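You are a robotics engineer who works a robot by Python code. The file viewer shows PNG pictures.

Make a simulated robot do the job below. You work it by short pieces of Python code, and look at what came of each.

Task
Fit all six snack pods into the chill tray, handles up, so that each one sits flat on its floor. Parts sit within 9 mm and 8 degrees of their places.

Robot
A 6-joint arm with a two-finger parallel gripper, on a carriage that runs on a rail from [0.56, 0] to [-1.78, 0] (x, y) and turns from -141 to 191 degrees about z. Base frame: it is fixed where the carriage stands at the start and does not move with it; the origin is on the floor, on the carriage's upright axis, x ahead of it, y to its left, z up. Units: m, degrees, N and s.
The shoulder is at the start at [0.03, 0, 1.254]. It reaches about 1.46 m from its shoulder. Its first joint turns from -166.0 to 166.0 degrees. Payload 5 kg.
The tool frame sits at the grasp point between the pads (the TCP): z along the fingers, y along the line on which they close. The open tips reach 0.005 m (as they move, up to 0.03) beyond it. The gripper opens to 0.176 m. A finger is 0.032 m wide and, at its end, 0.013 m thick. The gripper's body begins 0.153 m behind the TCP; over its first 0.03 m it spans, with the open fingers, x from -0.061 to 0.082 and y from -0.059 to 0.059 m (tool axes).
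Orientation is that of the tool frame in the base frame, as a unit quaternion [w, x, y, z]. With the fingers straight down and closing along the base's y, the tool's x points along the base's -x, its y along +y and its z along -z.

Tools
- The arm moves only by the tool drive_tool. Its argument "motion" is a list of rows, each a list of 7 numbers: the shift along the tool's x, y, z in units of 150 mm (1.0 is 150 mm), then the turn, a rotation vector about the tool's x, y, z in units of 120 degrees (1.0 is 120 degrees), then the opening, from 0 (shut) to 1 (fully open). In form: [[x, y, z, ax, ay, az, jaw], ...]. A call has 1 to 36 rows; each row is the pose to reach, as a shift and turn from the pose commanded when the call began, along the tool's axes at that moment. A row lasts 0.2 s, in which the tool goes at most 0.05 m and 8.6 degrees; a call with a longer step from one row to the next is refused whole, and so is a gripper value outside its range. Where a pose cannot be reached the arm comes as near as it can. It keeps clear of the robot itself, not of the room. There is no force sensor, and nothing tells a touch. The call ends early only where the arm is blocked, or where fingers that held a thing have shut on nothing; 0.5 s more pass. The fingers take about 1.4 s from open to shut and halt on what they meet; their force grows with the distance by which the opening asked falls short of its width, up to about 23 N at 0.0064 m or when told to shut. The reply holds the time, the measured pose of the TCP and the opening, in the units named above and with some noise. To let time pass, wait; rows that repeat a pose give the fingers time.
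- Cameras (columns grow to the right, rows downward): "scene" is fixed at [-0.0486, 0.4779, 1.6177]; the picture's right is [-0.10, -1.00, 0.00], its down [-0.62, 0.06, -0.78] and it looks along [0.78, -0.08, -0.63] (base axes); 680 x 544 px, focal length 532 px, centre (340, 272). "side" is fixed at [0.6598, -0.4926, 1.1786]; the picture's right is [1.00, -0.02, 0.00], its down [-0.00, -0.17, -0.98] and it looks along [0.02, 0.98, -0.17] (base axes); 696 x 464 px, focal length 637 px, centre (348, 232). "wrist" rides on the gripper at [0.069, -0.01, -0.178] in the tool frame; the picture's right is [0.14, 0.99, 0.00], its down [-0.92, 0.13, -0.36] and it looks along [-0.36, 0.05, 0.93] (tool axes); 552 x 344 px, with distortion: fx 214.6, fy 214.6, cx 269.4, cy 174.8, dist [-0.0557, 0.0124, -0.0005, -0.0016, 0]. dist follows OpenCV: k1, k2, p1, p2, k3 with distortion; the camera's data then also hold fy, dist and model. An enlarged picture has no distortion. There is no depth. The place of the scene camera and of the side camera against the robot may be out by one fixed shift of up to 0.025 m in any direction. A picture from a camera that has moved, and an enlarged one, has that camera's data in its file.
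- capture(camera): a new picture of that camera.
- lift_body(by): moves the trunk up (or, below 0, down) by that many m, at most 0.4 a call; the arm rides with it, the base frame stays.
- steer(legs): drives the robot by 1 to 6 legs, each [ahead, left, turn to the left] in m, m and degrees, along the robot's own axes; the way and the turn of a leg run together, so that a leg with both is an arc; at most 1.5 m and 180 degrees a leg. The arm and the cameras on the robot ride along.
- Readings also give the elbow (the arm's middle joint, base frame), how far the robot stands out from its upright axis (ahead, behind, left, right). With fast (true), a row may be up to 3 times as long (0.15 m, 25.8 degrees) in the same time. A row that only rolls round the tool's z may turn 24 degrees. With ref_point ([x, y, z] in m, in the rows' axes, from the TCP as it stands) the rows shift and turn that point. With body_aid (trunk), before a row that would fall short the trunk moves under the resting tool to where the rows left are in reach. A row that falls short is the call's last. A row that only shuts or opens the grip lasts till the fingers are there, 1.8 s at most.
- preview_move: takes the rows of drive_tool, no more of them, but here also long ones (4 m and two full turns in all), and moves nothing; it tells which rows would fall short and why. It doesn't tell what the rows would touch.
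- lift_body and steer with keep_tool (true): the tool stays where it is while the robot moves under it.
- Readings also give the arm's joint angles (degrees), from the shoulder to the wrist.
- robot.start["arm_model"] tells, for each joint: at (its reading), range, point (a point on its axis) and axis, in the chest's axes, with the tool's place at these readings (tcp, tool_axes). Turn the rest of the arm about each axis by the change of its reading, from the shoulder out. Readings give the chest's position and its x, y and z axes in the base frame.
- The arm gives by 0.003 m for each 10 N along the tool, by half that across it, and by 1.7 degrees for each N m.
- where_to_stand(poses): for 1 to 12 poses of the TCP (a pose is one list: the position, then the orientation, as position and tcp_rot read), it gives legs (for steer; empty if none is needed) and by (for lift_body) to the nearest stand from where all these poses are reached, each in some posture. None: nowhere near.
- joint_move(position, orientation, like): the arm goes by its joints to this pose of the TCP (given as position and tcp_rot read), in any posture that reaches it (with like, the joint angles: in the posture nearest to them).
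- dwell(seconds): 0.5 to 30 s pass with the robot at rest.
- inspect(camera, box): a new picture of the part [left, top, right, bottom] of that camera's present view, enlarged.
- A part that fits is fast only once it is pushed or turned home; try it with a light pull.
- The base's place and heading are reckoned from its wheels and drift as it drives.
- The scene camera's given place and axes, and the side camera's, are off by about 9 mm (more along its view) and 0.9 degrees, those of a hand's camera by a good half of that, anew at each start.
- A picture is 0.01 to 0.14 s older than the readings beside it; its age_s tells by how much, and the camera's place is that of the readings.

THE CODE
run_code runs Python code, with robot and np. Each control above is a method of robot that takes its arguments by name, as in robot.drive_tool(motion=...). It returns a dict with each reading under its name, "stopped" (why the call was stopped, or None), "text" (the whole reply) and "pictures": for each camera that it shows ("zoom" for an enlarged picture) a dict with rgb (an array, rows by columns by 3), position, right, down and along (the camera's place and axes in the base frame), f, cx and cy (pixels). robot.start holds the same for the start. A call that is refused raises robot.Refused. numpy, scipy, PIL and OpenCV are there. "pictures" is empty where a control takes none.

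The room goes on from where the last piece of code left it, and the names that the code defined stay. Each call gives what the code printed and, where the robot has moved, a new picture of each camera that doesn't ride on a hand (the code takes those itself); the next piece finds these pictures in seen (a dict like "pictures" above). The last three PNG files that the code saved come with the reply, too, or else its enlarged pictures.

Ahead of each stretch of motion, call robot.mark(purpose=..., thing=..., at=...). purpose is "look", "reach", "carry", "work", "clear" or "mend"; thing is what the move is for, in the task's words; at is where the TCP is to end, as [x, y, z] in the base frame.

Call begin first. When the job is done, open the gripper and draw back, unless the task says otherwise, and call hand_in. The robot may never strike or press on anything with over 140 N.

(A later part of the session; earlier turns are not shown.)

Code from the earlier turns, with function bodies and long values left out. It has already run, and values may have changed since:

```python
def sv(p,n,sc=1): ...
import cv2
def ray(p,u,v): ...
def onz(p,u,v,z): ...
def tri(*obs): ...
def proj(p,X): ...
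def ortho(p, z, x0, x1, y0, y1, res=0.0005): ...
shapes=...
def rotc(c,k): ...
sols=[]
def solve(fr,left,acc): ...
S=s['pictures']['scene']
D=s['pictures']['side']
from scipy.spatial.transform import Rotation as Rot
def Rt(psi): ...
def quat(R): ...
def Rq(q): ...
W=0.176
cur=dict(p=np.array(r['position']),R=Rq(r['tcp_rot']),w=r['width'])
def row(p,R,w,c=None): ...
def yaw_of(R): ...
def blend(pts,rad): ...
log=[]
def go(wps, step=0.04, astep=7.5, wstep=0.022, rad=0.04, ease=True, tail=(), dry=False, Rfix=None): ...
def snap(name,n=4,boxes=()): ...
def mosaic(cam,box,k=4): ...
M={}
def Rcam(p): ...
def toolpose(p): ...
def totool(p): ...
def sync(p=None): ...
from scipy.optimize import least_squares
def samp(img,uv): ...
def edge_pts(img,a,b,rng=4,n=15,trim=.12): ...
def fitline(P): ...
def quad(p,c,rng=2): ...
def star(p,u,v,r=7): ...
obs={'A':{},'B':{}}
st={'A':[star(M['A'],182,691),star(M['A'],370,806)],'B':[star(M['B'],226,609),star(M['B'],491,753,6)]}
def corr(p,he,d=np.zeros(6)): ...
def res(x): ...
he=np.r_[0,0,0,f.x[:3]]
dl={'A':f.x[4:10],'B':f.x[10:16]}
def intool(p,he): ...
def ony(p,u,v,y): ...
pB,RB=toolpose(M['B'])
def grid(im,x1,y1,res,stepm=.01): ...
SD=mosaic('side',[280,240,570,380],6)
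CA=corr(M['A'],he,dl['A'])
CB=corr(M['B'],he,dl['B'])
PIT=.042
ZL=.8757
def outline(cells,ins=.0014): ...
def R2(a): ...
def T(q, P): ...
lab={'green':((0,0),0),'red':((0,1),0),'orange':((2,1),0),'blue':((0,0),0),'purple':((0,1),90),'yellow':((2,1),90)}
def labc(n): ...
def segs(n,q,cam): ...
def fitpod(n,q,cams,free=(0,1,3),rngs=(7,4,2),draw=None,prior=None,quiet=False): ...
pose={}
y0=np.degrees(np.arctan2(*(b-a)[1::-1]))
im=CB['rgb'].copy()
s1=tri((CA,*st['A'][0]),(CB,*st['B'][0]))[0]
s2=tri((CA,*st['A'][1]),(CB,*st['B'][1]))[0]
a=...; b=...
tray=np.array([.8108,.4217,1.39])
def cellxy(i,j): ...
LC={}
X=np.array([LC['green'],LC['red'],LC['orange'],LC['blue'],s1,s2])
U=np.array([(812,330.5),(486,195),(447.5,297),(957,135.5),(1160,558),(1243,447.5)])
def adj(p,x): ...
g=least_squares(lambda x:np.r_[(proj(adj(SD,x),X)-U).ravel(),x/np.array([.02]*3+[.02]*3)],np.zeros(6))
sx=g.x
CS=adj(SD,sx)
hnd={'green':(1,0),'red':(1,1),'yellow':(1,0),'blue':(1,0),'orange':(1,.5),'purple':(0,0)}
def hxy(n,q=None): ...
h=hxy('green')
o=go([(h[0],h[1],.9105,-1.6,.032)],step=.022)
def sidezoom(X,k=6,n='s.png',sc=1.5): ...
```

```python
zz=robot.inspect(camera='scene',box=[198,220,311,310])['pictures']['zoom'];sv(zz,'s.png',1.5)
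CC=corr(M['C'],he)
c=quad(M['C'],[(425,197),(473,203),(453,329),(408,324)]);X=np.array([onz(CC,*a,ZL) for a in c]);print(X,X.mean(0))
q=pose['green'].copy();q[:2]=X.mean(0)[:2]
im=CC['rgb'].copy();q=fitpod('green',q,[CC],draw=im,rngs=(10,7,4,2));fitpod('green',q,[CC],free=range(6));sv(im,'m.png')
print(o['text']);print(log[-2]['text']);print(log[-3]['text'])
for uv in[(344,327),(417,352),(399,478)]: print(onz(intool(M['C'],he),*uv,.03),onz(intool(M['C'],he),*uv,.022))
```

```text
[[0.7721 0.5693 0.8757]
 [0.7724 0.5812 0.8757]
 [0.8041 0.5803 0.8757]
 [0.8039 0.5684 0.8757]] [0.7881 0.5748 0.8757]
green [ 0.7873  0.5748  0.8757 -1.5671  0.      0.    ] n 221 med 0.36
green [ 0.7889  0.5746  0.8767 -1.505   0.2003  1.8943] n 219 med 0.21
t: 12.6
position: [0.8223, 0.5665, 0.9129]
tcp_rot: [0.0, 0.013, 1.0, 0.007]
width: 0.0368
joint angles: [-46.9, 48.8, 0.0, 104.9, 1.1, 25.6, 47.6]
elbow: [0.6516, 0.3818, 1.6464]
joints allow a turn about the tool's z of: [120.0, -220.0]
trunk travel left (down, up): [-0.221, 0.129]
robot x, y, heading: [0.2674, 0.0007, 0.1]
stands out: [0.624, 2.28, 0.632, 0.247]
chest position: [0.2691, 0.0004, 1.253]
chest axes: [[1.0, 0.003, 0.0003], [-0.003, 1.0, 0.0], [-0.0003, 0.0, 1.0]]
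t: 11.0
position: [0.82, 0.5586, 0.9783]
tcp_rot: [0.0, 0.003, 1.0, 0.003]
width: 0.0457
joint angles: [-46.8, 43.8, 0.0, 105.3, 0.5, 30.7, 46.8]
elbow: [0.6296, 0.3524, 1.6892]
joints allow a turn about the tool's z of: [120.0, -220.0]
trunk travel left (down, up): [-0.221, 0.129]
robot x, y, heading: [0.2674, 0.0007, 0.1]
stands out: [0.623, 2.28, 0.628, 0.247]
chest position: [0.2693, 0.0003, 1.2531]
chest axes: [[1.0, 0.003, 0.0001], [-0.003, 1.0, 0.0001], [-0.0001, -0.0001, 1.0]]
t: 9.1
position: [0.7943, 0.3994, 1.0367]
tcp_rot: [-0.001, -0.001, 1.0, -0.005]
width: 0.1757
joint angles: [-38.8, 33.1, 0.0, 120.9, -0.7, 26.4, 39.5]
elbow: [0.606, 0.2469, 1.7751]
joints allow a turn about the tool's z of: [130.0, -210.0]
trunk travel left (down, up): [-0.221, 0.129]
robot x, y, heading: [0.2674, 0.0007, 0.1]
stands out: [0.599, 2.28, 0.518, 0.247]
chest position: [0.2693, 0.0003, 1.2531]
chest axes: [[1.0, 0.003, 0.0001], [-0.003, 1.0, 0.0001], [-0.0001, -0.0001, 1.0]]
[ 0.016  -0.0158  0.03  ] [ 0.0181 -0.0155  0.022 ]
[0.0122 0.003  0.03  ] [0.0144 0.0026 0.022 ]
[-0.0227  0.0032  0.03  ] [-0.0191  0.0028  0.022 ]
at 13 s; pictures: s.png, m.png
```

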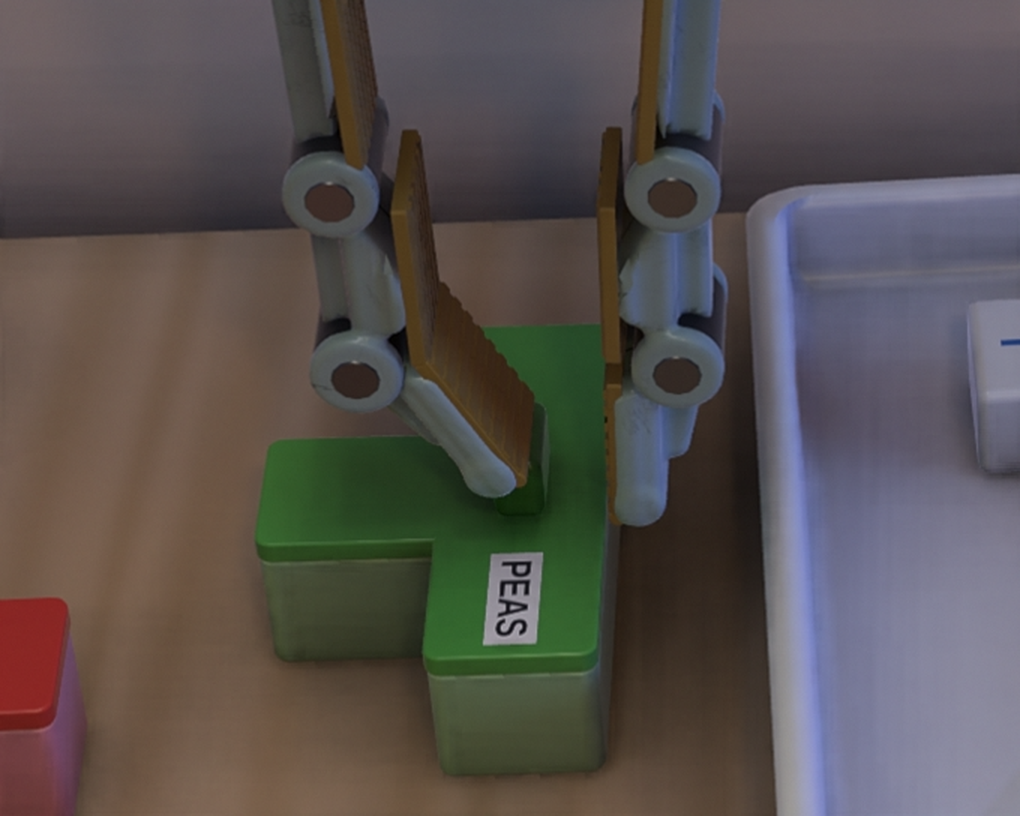

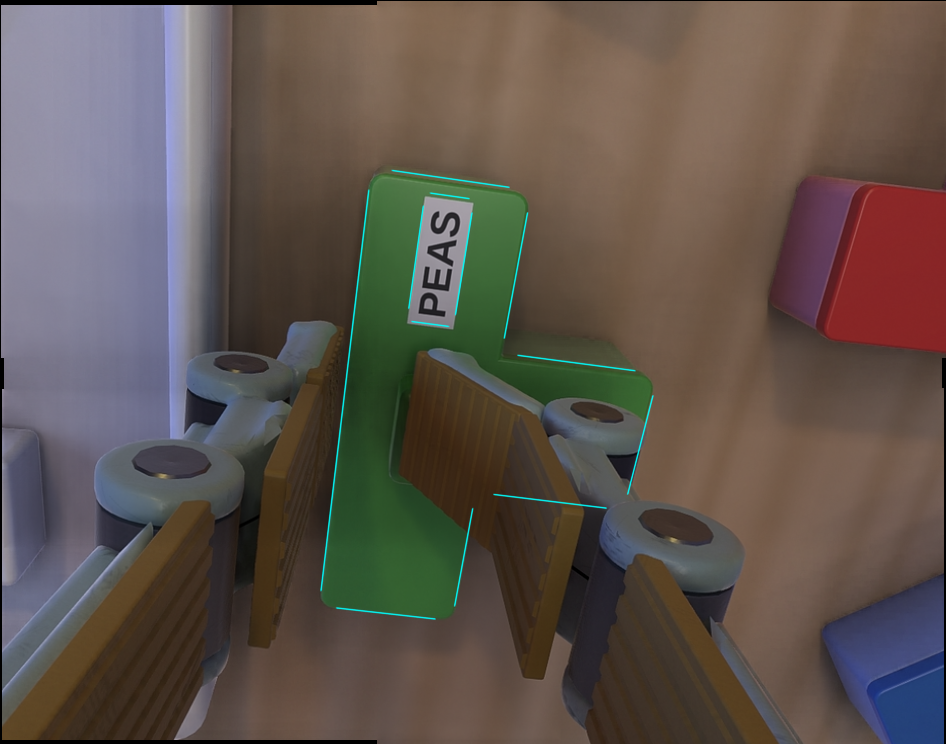

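```python
pose['green']=q
robot.mark(purpose='mend',thing='green snack pod (peas)',at=[.829,.574,.937])
o=go([(cur['p'][0],cur['p'][1],.926,-1.6,.032),(.829,.572,.937,-1.6,.06)],step=.005,rad=.004)
sync()
def findlabel(n,C,q,z=None):
    z=q[2] if z is None else z
    c0=T(q,labc(n));uv=proj(C,c0);im=C['rgb'].astype(np.float32)
    sat=(im.max(2)-im.min(2))/(im.max(2)+1)
    m=((sat<.27)&(im.max(2)>95)).astype(np.uint8);m=cv2.morphologyEx(m,cv2.MORPH_CLOSE,np.ones((5,5)))
    cs,_=cv2.findContours(m,cv2.RETR_LIST,cv2.CHAIN_APPROX_NONE);A0=cv2.contourArea(uv.astype(np.float32));best=None
    for c in cs:
        hl=cv2.convexHull(c);A_=cv2.contourArea(hl)
        if .7<A_/A0<1.35:
            mo=cv2.moments(hl);cc=np.array([mo['m10'],mo['m01']])/mo['m00'];d=np.linalg.norm(cc-uv.mean(0))
            if best is None or d<best[0]: best=(d,cc)
    q=q.copy()
    if best is None or best[0]>110: print('label not found');return q
    q[:2]+=(onz(C,*best[1],z)-c0.mean(0))[:2];return q
M['D']=mosaic('wrist',[170,70,400,250],4);C=corr(M['D'],he);im=C['rgb'].copy()
pose['green']=fitpod('green',findlabel('green',C,pose['green']),[C],draw=im,rngs=(12,7,4,2),free=(0,1,2,3));sv(im,'m.png');print(hxy('green'))
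```

```text
8 rows; t 14.6 stopped None pos [0.8283, 0.5717, 0.9362] err mm [-0.7 -0.3 -0.8] rot err [-0.0048 -0.3437 -0.0042] w 0.0595 [-47.1, 47.6, 0.0, 103.2, -0.2, 29.0, 49.0]
fk [0.8282 0.5726 0.9361] err mm [-0.8391  0.5833 -0.9117] rot [ 0.0171 -0.0962  0.0371]
green [ 0.7875  0.5924  0.8768 -2.3367  0.      0.    ] n 203 med 0.41
[0.8295 0.5907 0.8768]
at 15 s; pictures: scene, side, m.png
```

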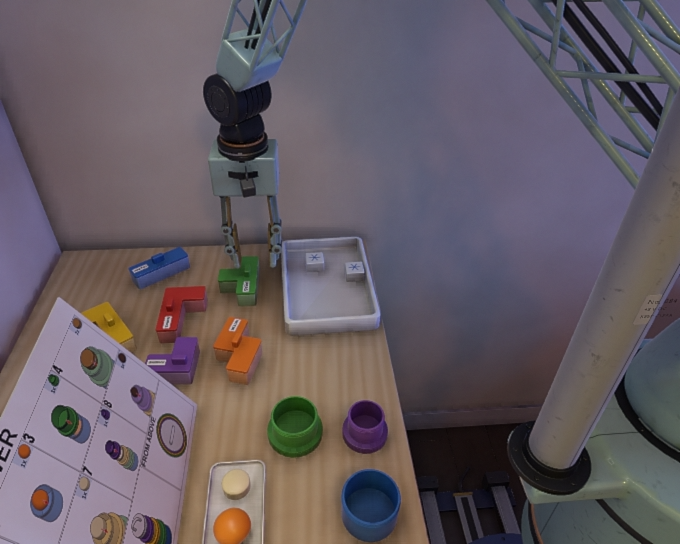

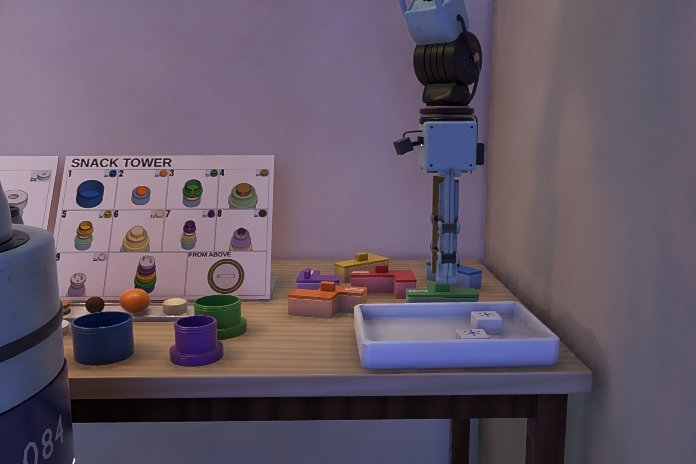

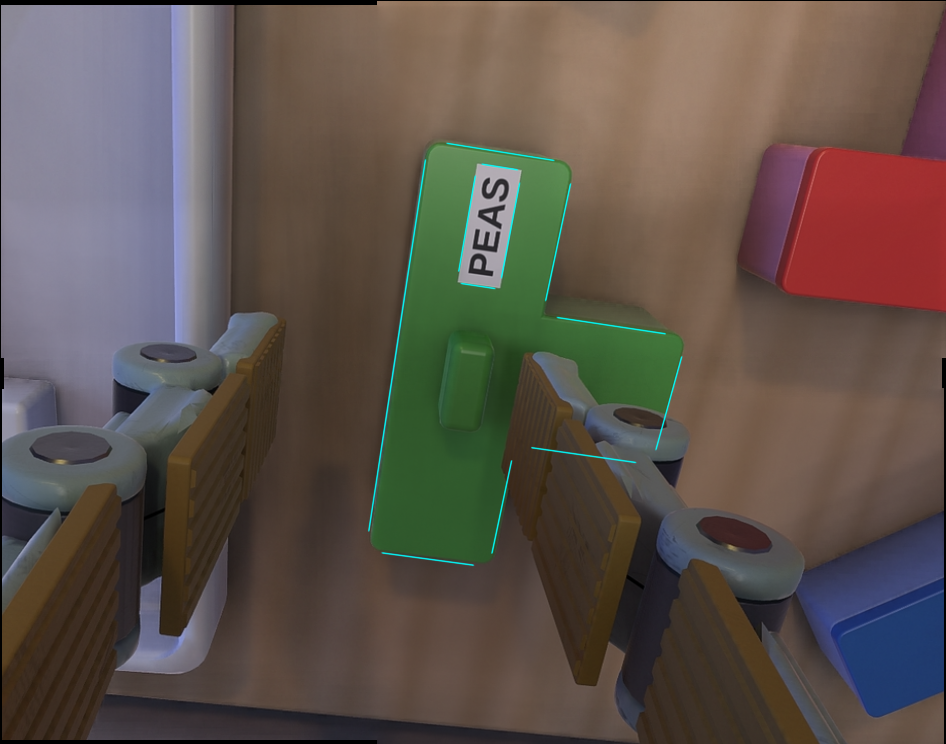

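```python
h=hxy('green')
robot.mark(purpose='mend',thing='green snack pod (peas)',at=[h[0],h[1],.911])
o=go([(h[0],h[1],.929,-2.3,.06),(h[0],h[1],.911,-2.3,.06)],step=.007,rad=.008)
sync()
zs=sidezoom(h+[0,0,.01])
def see(n,name,box=[170,70,400,250],free=(0,1,2,3),q=None):
    M[name]=mosaic('wrist',box,4);C=corr(M[name],he);im=C['rgb'].copy()
    q=fitpod(n,findlabel(n,C,pose[n] if q is None else q),[C],draw=im,rngs=(12,7,4,2),free=free);sv(im,'m.png');print('handle',hxy(n,q));return q,C
pose['green'],C=see('green','E')
```

```text
7 rows; t 16.3 stopped None pos [0.8292, 0.591, 0.9104] err mm [-0.2584  0.2997 -0.6   ] rot err [-0.0023 -0.1145  0.2376] w 0.0595 [-47.9, 50.3, 0.0, 101.1, -0.3, 28.6, 50.4]
fk [0.8299 0.5916 0.9093] err mm [ 0.4724  0.891  -1.6867] rot [ 0.0156 -0.0342  0.2479]
green [ 0.788   0.593   0.8752 -1.9799  0.      0.    ] n 225 med 0.48
handle [0.83   0.5915 0.8752]
at 16 s; pictures: scene, side, s.png, m.png
```

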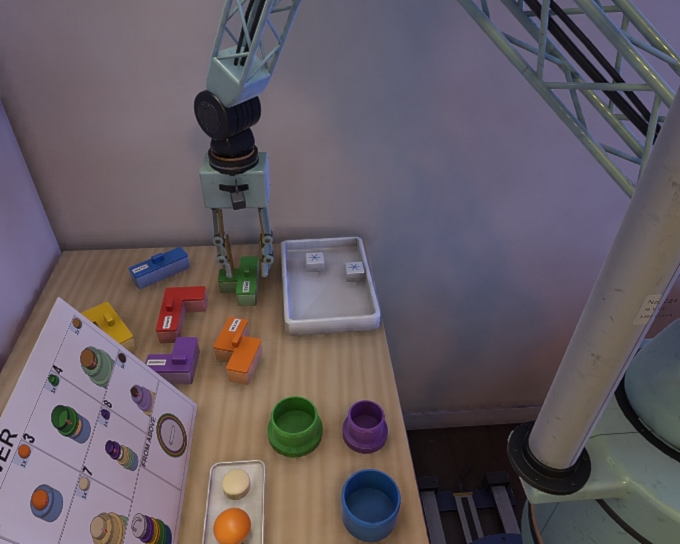

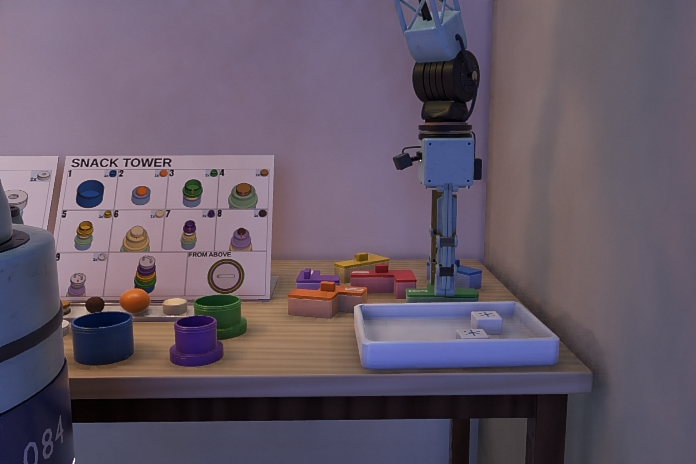

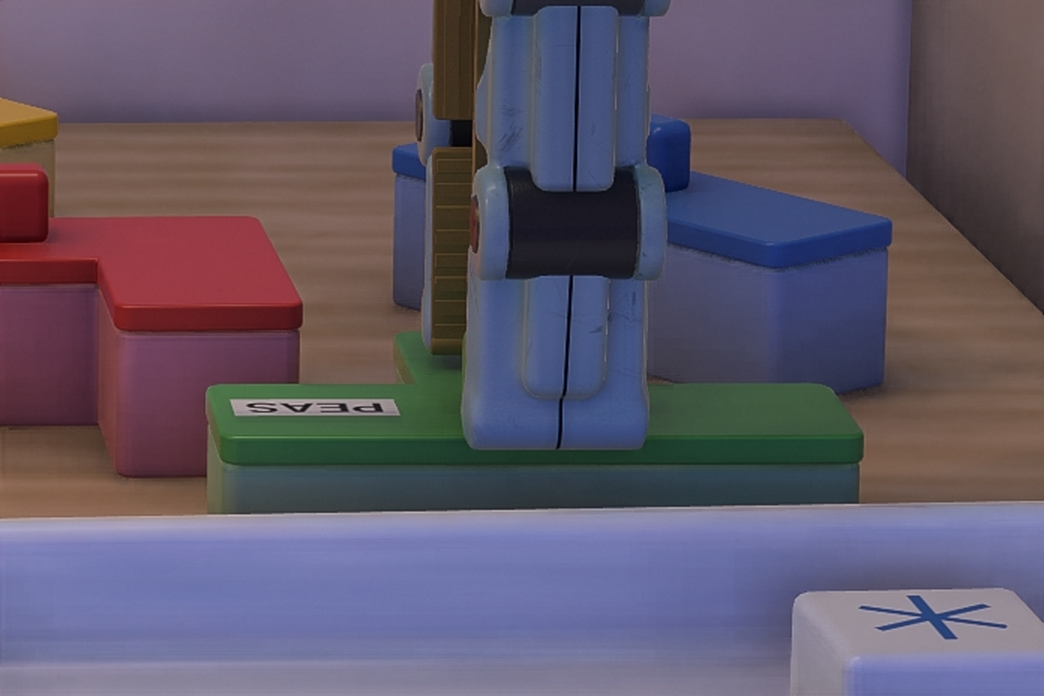

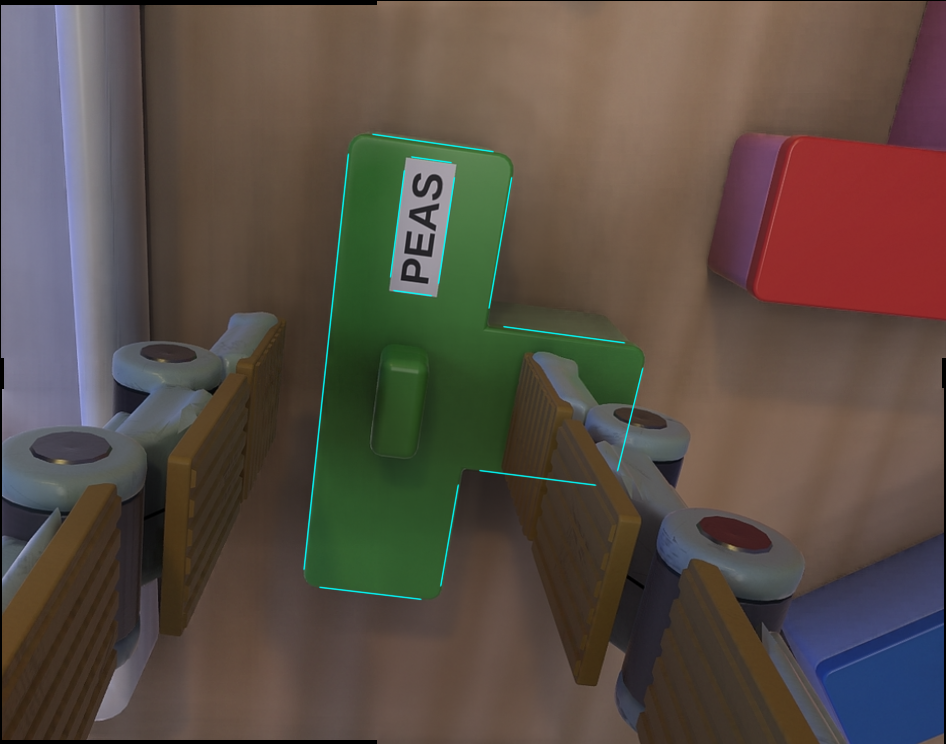

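```python
tz=ony(zs,560/1.5,449/1.5,.5916-.037);print(tz,ony(zs,440/1.5,354/1.5,.5916+.03))
assert tz[2]>.8765
def grip(w):
    o=robot.drive_tool(motion=[[0,0,0,0,0,0,w/W]]);cur['w']=w;log.append(o);print('t',o['t'],'width',o['width'],o['stopped']);return o
robot.mark(purpose='reach',thing='green snack pod (peas)',at=list(map(float,cur['p'])))
grip(0);sync()
pose['green'],C=see('green','F')
def scenezoom(X,k=6,n='s.png',sc=1.5):
    u,v=proj(S,np.array(X)+[.035,0,0])[0];w,h_=680/k,544/k
    z=robot.inspect(camera='scene',box=[int(u-w/2),int(v-h_/2),int(u+w/2),int(v+h_/2)])['pictures']['zoom'];sv(z,n,sc);return z
scenezoom(h+[0,0,.02]);
```

```text
[0.8292 0.5546 0.8773] [0.8169 0.6216 0.8784]
t 17.2 width 0.012 None
fk [0.8287 0.5912 0.9108] err mm [-0.7869  0.503  -0.1718] rot [ 0.0401 -0.2095  0.2766]
green [ 0.7868  0.5925  0.8762 -2.5748  0.      0.    ] n 216 med 0.48
handle [0.8287 0.5906 0.8762]
at 17 s; pictures: scene, side, m.png, s.png
```

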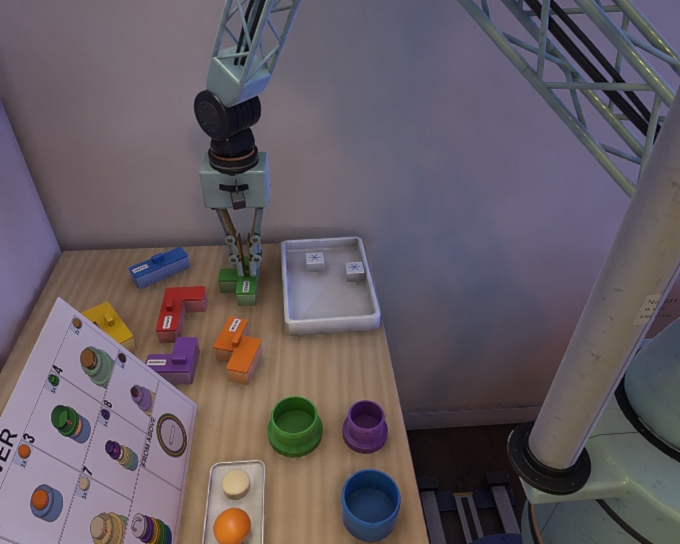

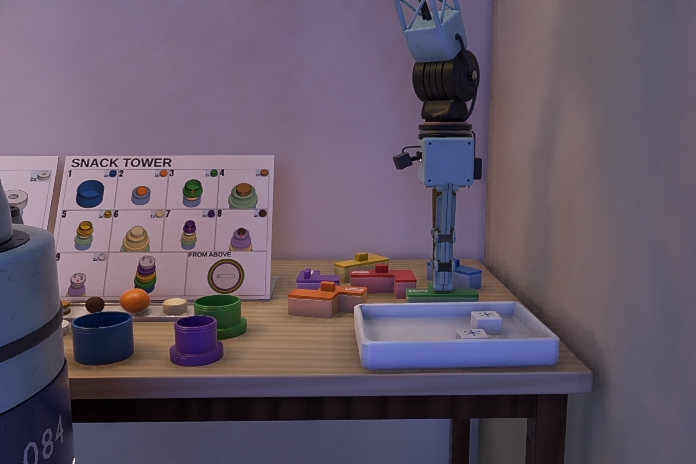

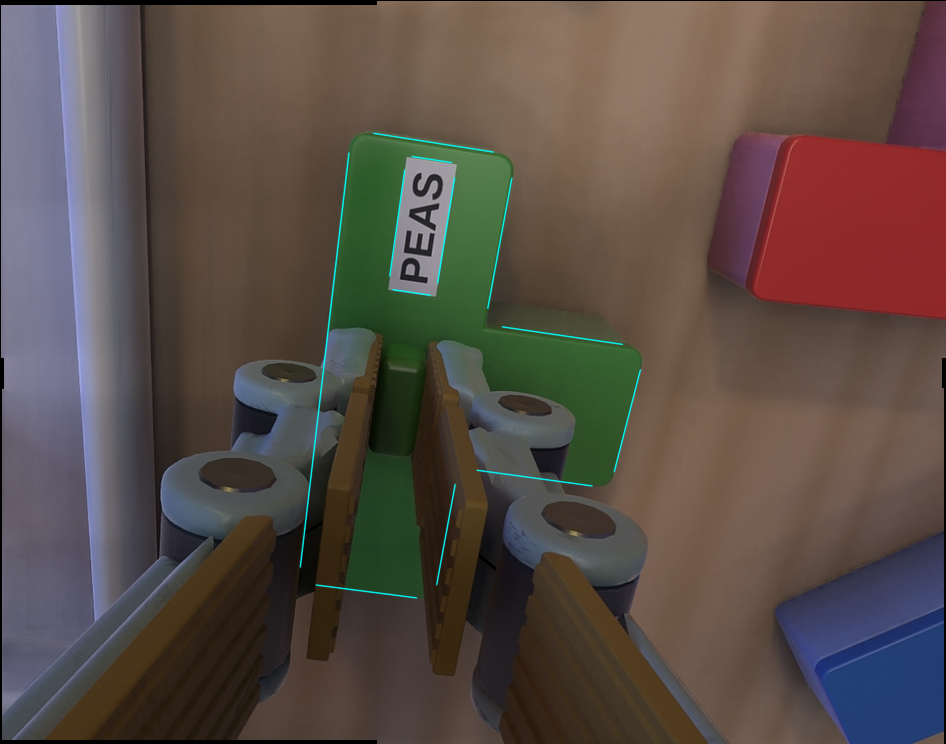

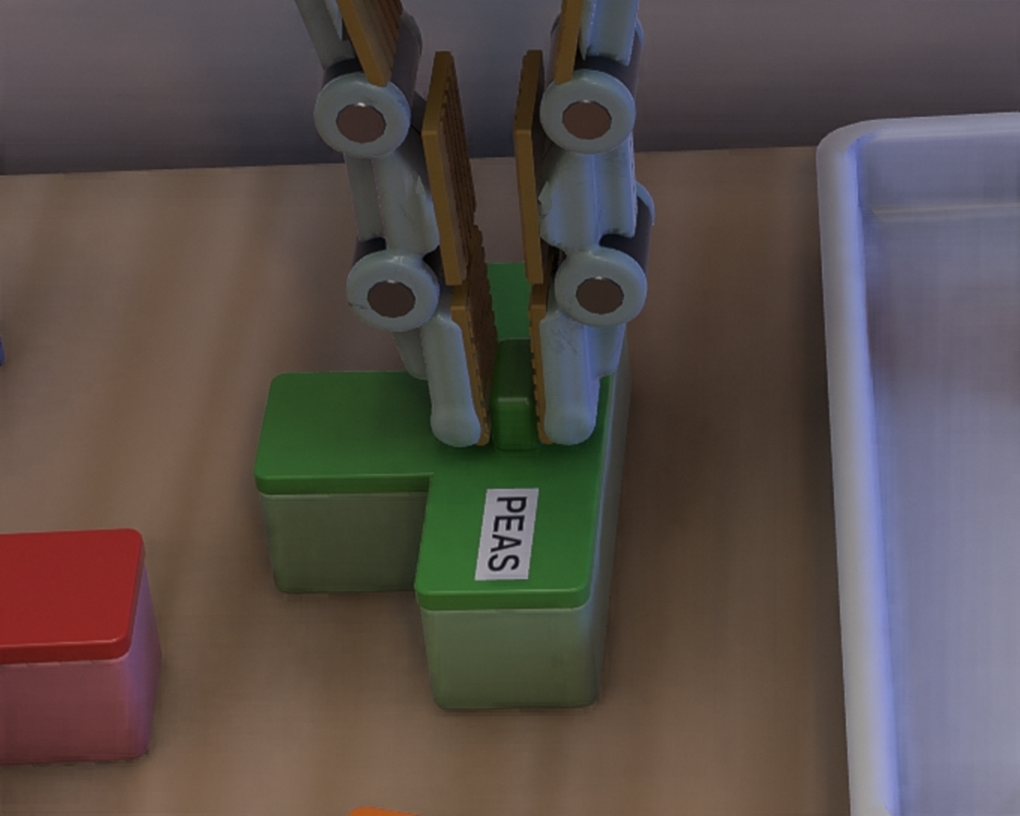

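```python
sol=sols[0]
def target(n):
    k,c=sol[n];o_=np.array(c[0])-np.array(rotc(shapes[n],k)[0])
    return np.r_[cellxy(*o_),ZL+.013,tray[2]+90*k,0,0]
t=hxy('green',target('green'));print(t)
robot.mark(purpose='carry',thing='green snack pod (peas)',at=[t[0],t[1],.924])
x,y,z=cur['p']
o=go([(x,y,.98,-2.3,0),(t[0],t[1],.98,1.4,0),(t[0],t[1],.96,1.4,0)],step=.024,rad=.03)
a,R=sync()
q0=target('green');q0[2]=ZL+.049
qh,C=see('green','G',box=[150,20,420,260],free=range(6),q=q0)
zs=sidezoom(t+[0,0,.01],k=4);scenezoom(t+[0,0,.02],n='s2.png');
```

```text
[0.8323 0.4012 0.8887]
12 rows; t 20.0 stopped None pos [0.831, 0.401, 0.9579] err mm [-1.3032 -0.2156 -2.1   ] rot err [-0.0028  0.2291  0.3187] w 0.012 [-36.7, 40.8, 0.0, 118.5, 0.2, 20.9, 35.1]
fk [0.8313 0.3998 0.9577] err mm [-0.9956 -1.3917 -2.257 ] rot [-0.0858  0.2623  0.2674]
green [ 0.7893  0.3984  0.925   1.1519 -0.9142  1.4   ] n 221 med 0.18
handle [0.8313 0.3992 0.924 ]
at 20 s; pictures: scene, side, m.png, s.png, s2.png
```

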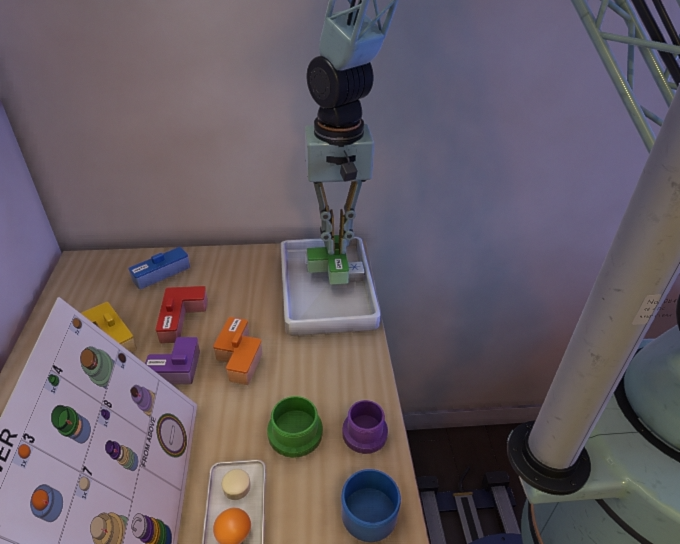

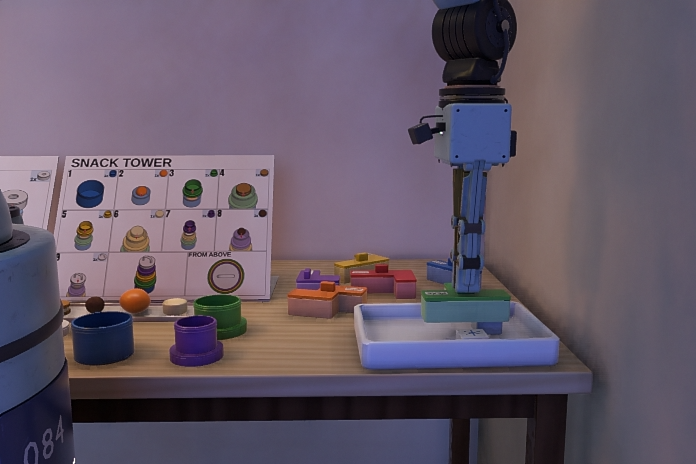

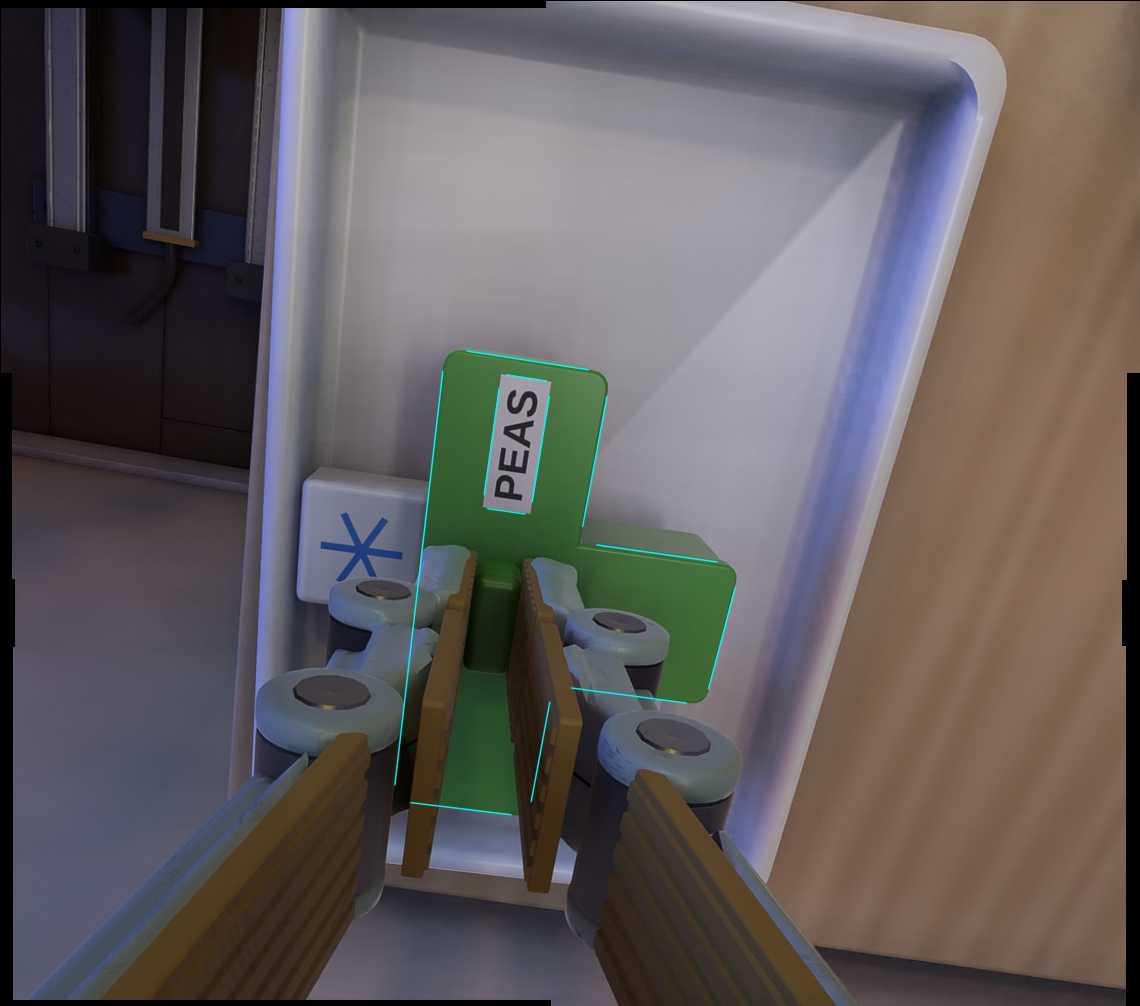

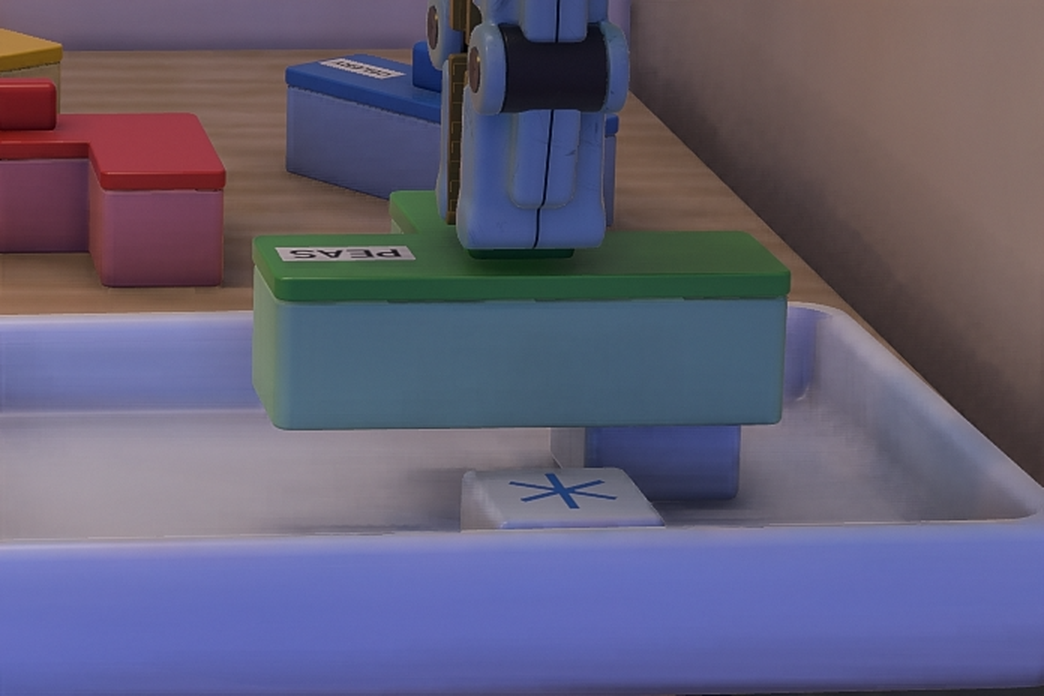

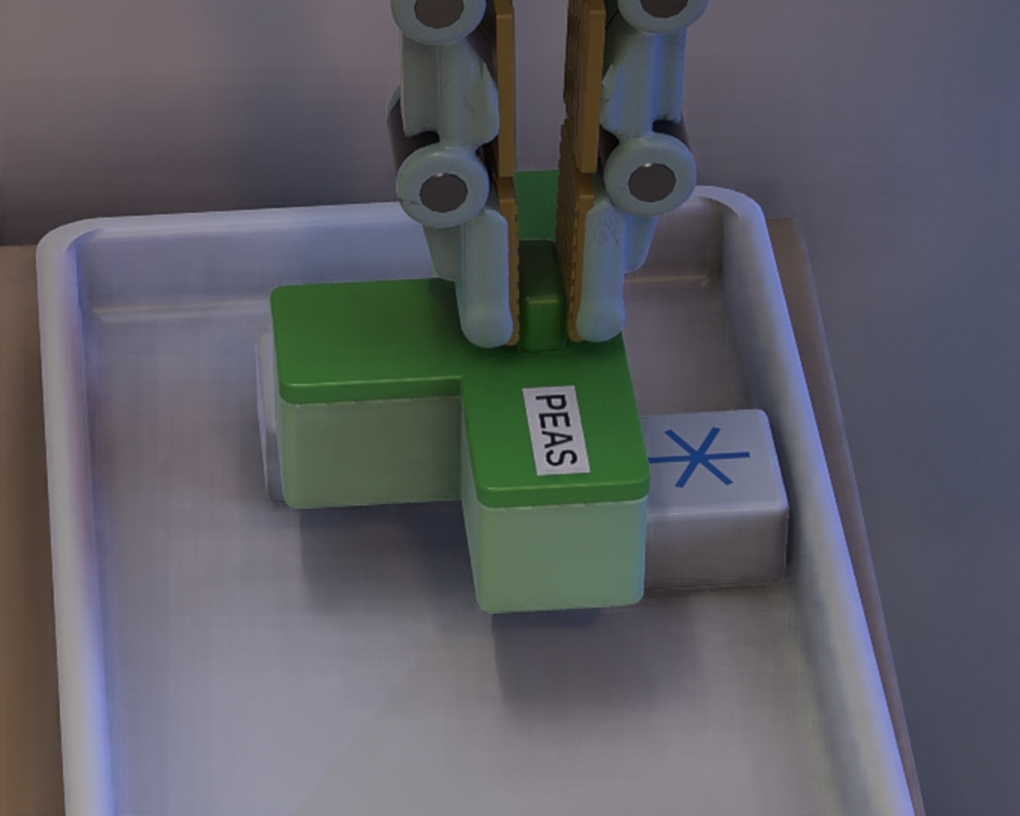

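```python
def trayseg():
    hl,hw=.136,.0942;out=[]
    for a,b in[((hl,-hw+.016),(hl,hw-.016)),((-hl,-hw+.016),(-hl,hw-.016)),((-hl+.016,hw),(hl-.016,hw)),((-hl+.016,-hw),(hl-.016,-hw))]:
        out.append(np.array([np.r_[tray[:2]+R2(tray[2])@a,ZL],np.r_[tray[:2]+R2(tray[2])@b,ZL]]))
    return out
placed={}
def register(C,draw=None,pods=True,sig=(.001,.003)):
    x=np.zeros(6);H,Wd=C['rgb'].shape[:2]
    SS=[np.r_[cellxy(3,0),.878],np.r_[cellxy(4,2),.878]]
    for rng in(7,4,2):
        c=adj(C,x);D_=[];P_=[]
        sg=[(ab,1.) for ab in trayseg()]
        if pods:
            for n,q in placed.items(): sg+=[(T(q,[a,b]),1.) for a,b,w in segs(n,q,c) if w<0 and rng<=2]
        for ab,w in sg:
            uv=proj(c,ab);P,g=edge_pts(c['rgb'],uv[0],uv[1],rng,max(4,int(np.linalg.norm(uv[1]-uv[0])/10)),0)
            ok=(g>.8)&(P[:,0]>25)&(P[:,1]>25)&(P[:,0]<Wd-25)&(P[:,1]<H-25)
            if ok.any(): D_.append((ab,P[ok]))
        for X in SS:
            u=proj(c,X)[0]
            if 30<u[0]<Wd-30 and 30<u[1]<H-30:
                u=star(c,*star(c,*u,10),7);col=samp(c['rgb'],u[None])[0];ring=samp(c['rgb'],u+np.array([[16*np.cos(t),16*np.sin(t)] for t in np.linspace(0,6.28,24)]))
                if col[2]>col[0]*1.8 and np.median(ring[:,0])>col[0]*1.8: P_.append((X,u))
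        def rs(x):
            c=adj(C,x);e=[]
            for ab,P in D_:
                uv=proj(c,ab);d=uv[1]-uv[0];d/=np.linalg.norm(d);r_=(P-uv[0])@[d[1],-d[0]];k=max(.4,rng/5);e.append(np.sign(r_)*k*np.sqrt(np.log1p((r_/k)**2)))
            for X,u in P_: e.append(3*(proj(c,X)[0]-u))
            e.append(x/np.repeat(sig,3));return np.concatenate(e)
        f_=least_squares(rs,x,x_scale=1e-3);x=f_.x
    c=adj(C,x);print('reg mm',x[:3]*1000,'deg',np.degrees(x[3:]),'stars',len(P_),[proj(c,X)[0]-u for X,u in P_],'n',len(f_.fun),'med',np.median(abs(f_.fun)).round(2))
    if draw is not None:
        for ab in trayseg():
            uv=proj(c,ab);cv2.line(draw,tuple((uv[0]*16).astype(int)),tuple((uv[1]*16).astype(int)),(255,0,0),1,cv2.LINE_AA,4)
    return c
def hover(n,name,box=[110,0,450,260],new=True):
    if new: M[name]=mosaic('wrist',box,4)
    C=corr(M[name],he);im=C['rgb'].copy();C=register(C,im)
    a,R=toolpose(M[name]);q=target(n);q[2]=a[2]-.0345;q[:2]+=a[:2]-hxy(n,q)[:2]
    q=fitpod(n,findlabel(n,C,q),[C],rngs=(12,7,4,2),free=(0,1,2,3))
    q6=fitpod(n,q,[C],rngs=(4,2,2),free=range(6),draw=im);sv(im,'m.png')
    t=target(n)
    for k in(q,q6): print('offset at handle mm',(hxy(n,k)-hxy(n,t))*1000,'yaw',k[3]-t[3],'bottom',(T(k,np.r_[np.array(hnd[n])*PIT,-.037])[0]-hxy(n,t))[:2]*1000)
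    return q,q6,C
q,q6,C=hover('green','G')
fitpod('green',pose['green'],[corr(M['F'],he)],free=range(6));fitpod('green',pose['green'],[corr(M['E'],he)],free=range(6))
# side camera check of the label
c=quad(zs,np.array([(276,248),(408,246),(416,260),(284,262)])/1.5,1);print(c,ony(zs,*c.mean(0),q6[1]))
print(ony(zs,290/1.5,429/1.5,.3805),ony(zs,775/1.5,423/1.5,.383))
```

```text
reg mm [-1.9099 -1.3799  1.8392] deg [ 0.5344 -0.1669 -0.0674] stars 1 [array([-0.0566, -1.1819])] n 237 med 0.23
green [0.788  0.399  0.9257 1.0447 0.     0.    ] n 220 med 0.5
green [ 0.788   0.3989  0.927   1.0907 -0.365   1.2598] n 221 med 0.23
offset at handle mm [-2.2883 -1.4746 37.0025] yaw -0.3453029024174836 bottom [-2.2883 -1.4746]
offset at handle mm [-2.3184 -1.4801 37.4209] yaw -0.29934200446027126 bottom [-3.1319 -1.7157]
green [ 0.7876  0.5921  0.8747 -2.4951  2.449  -0.0638] n 216 med 0.32
green [ 0.788   0.5927  0.8741 -1.6021 -0.0057 -0.4838] n 225 med 0.39
[[182.7738 164.6135]
 [270.4134 163.4987]
 [277.1016 172.5867]
 [188.6652 173.9268]] [0.7879 0.3989 0.9248]
[0.7726 0.3805 0.8869] [0.8893 0.383  0.8862]
at 20 s; pictures: m.png
```

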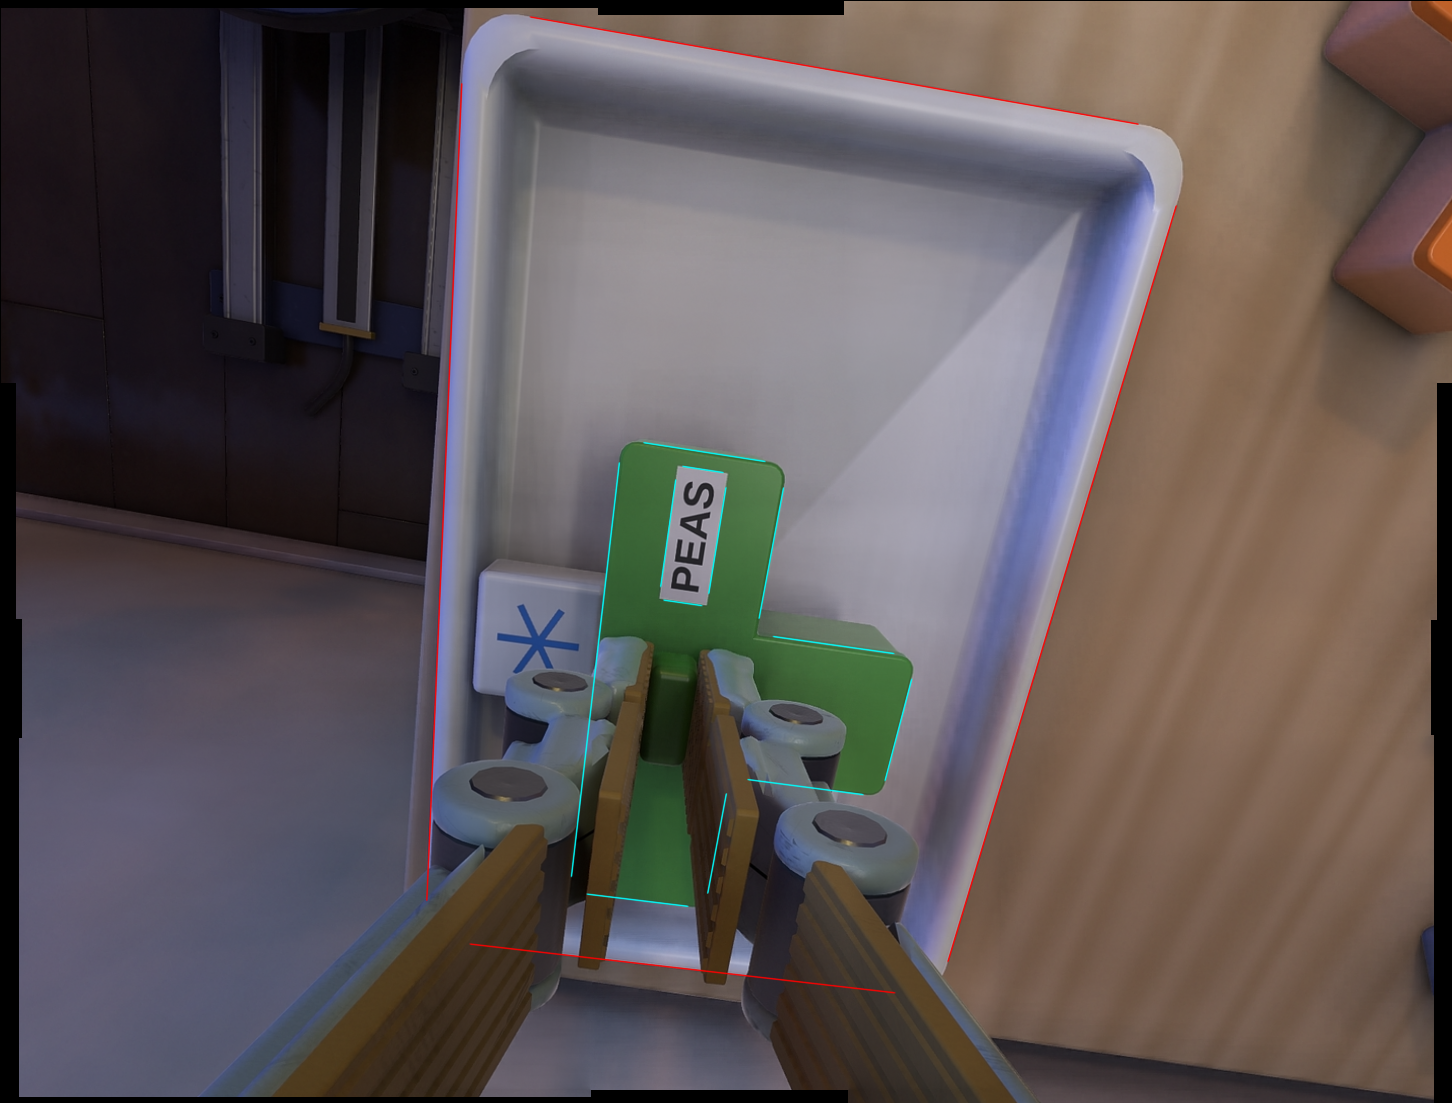

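```python
x,y,z=cur['p']
o=go([(x+.0024,y+.0016,z-.006,cur['psi']+.3,0)],step=.003,ease=False)
sync();q,q6,C=hover('green','H')
```

```text
3 rows; t 21.0 stopped None pos [0.8341, 0.4028, 0.9524] err mm [-0.6032 -0.0156 -1.6   ] rot err [ 0.1129  0.1163 -0.0958] w 0.012 [-36.8, 41.3, 0.0, 118.2, 0.2, 20.4, 35.1]
fk [0.8341 0.4022 0.9523] err mm [-0.5783 -0.5956 -1.6773] rot [0.1246 0.0615 0.0011]
reg mm [-2.655  -1.9181  1.6247] deg [ 0.2853 -0.1446 -0.0923] stars 1 [array([ 0.0631, -1.0304])] n 233 med 0.26
green [0.7901 0.4    0.92   1.0582 0.     0.    ] n 220 med 0.4
green [ 0.7901  0.4     0.9213  1.095  -0.3719  1.1141] n 221 med 0.24
offset at handle mm [-0.1891 -0.4407 31.2893] yaw -0.3317502433056252 bottom [-0.1891 -0.4407]
offset at handle mm [-0.2118 -0.4553 31.7376] yaw -0.29501237303726335 bottom [-0.9312 -0.6954]
at 21 s; pictures: scene, side, m.png
```

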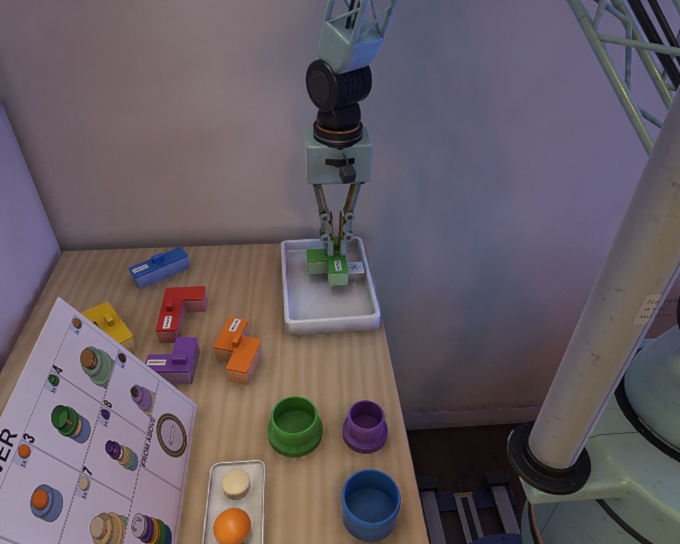

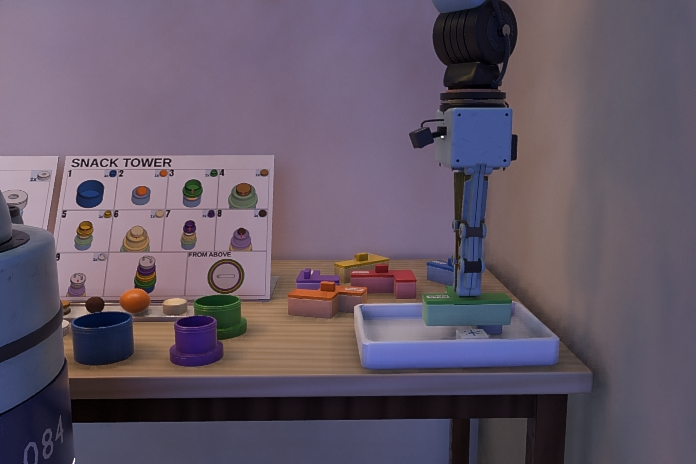

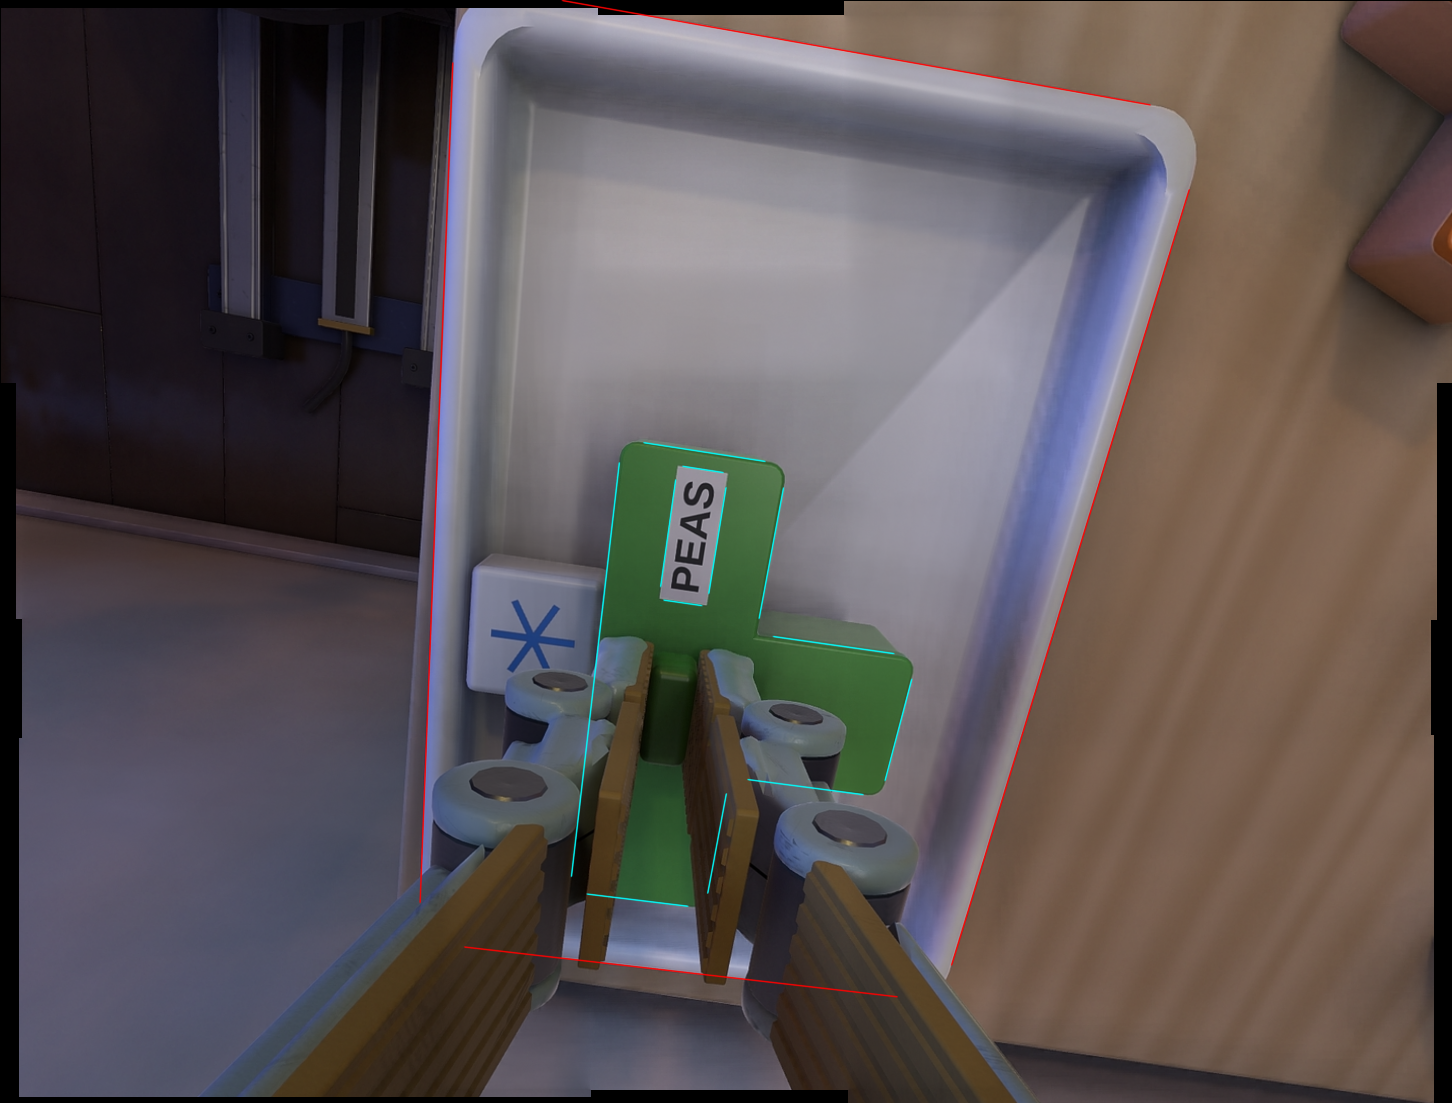

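```python
x,y,z=cur['p'];ps=cur['psi']
o=go([(x+.0005,y+.0006,z-.002,ps+.15,0),(x+.0003,y+.0005,.924,ps+.15,0)],step=.003,rad=.001)
sync();q,q6,C=hover('green','I');zs=sidezoom(t,k=4);scenezoom(t,n='s2.png');
```

```text
12 rows; t 23.5 stopped None pos [0.8345, 0.4043, 0.9256] err mm [-0.5032  0.9844  1.6   ] rot err [ 0.0018 -0.1146 -0.1313] w 0.012 [-36.8, 43.8, 0.0, 118.3, -0.1, 17.9, 35.4]
fk [0.8349 0.4035 0.923 ] err mm [-0.0956  0.1863 -0.9746] rot [ 0.0054 -0.1289 -0.1047]
reg mm [-3.7079 -1.3918  2.3535] deg [ 0.1823 -0.1208 -0.0218] stars 1 [array([-0.4269, -0.3828])] n 230 med 0.09
green [0.7899 0.4013 0.8911 1.1523 0.     0.    ] n 220 med 0.49
green [ 0.7898  0.4012  0.8932  1.2426 -0.8921  1.2204] n 220 med 0.24
offset at handle mm [-0.4285  0.974   2.3606] yaw -0.23766002113350582 bottom [-0.4285  0.974 ]
offset at handle mm [-0.4864  0.9235  3.5508] yaw -0.14738898555146696 bottom [-1.2744  0.3476]
at 24 s; pictures: scene, side, m.png, s.png, s2.png
```

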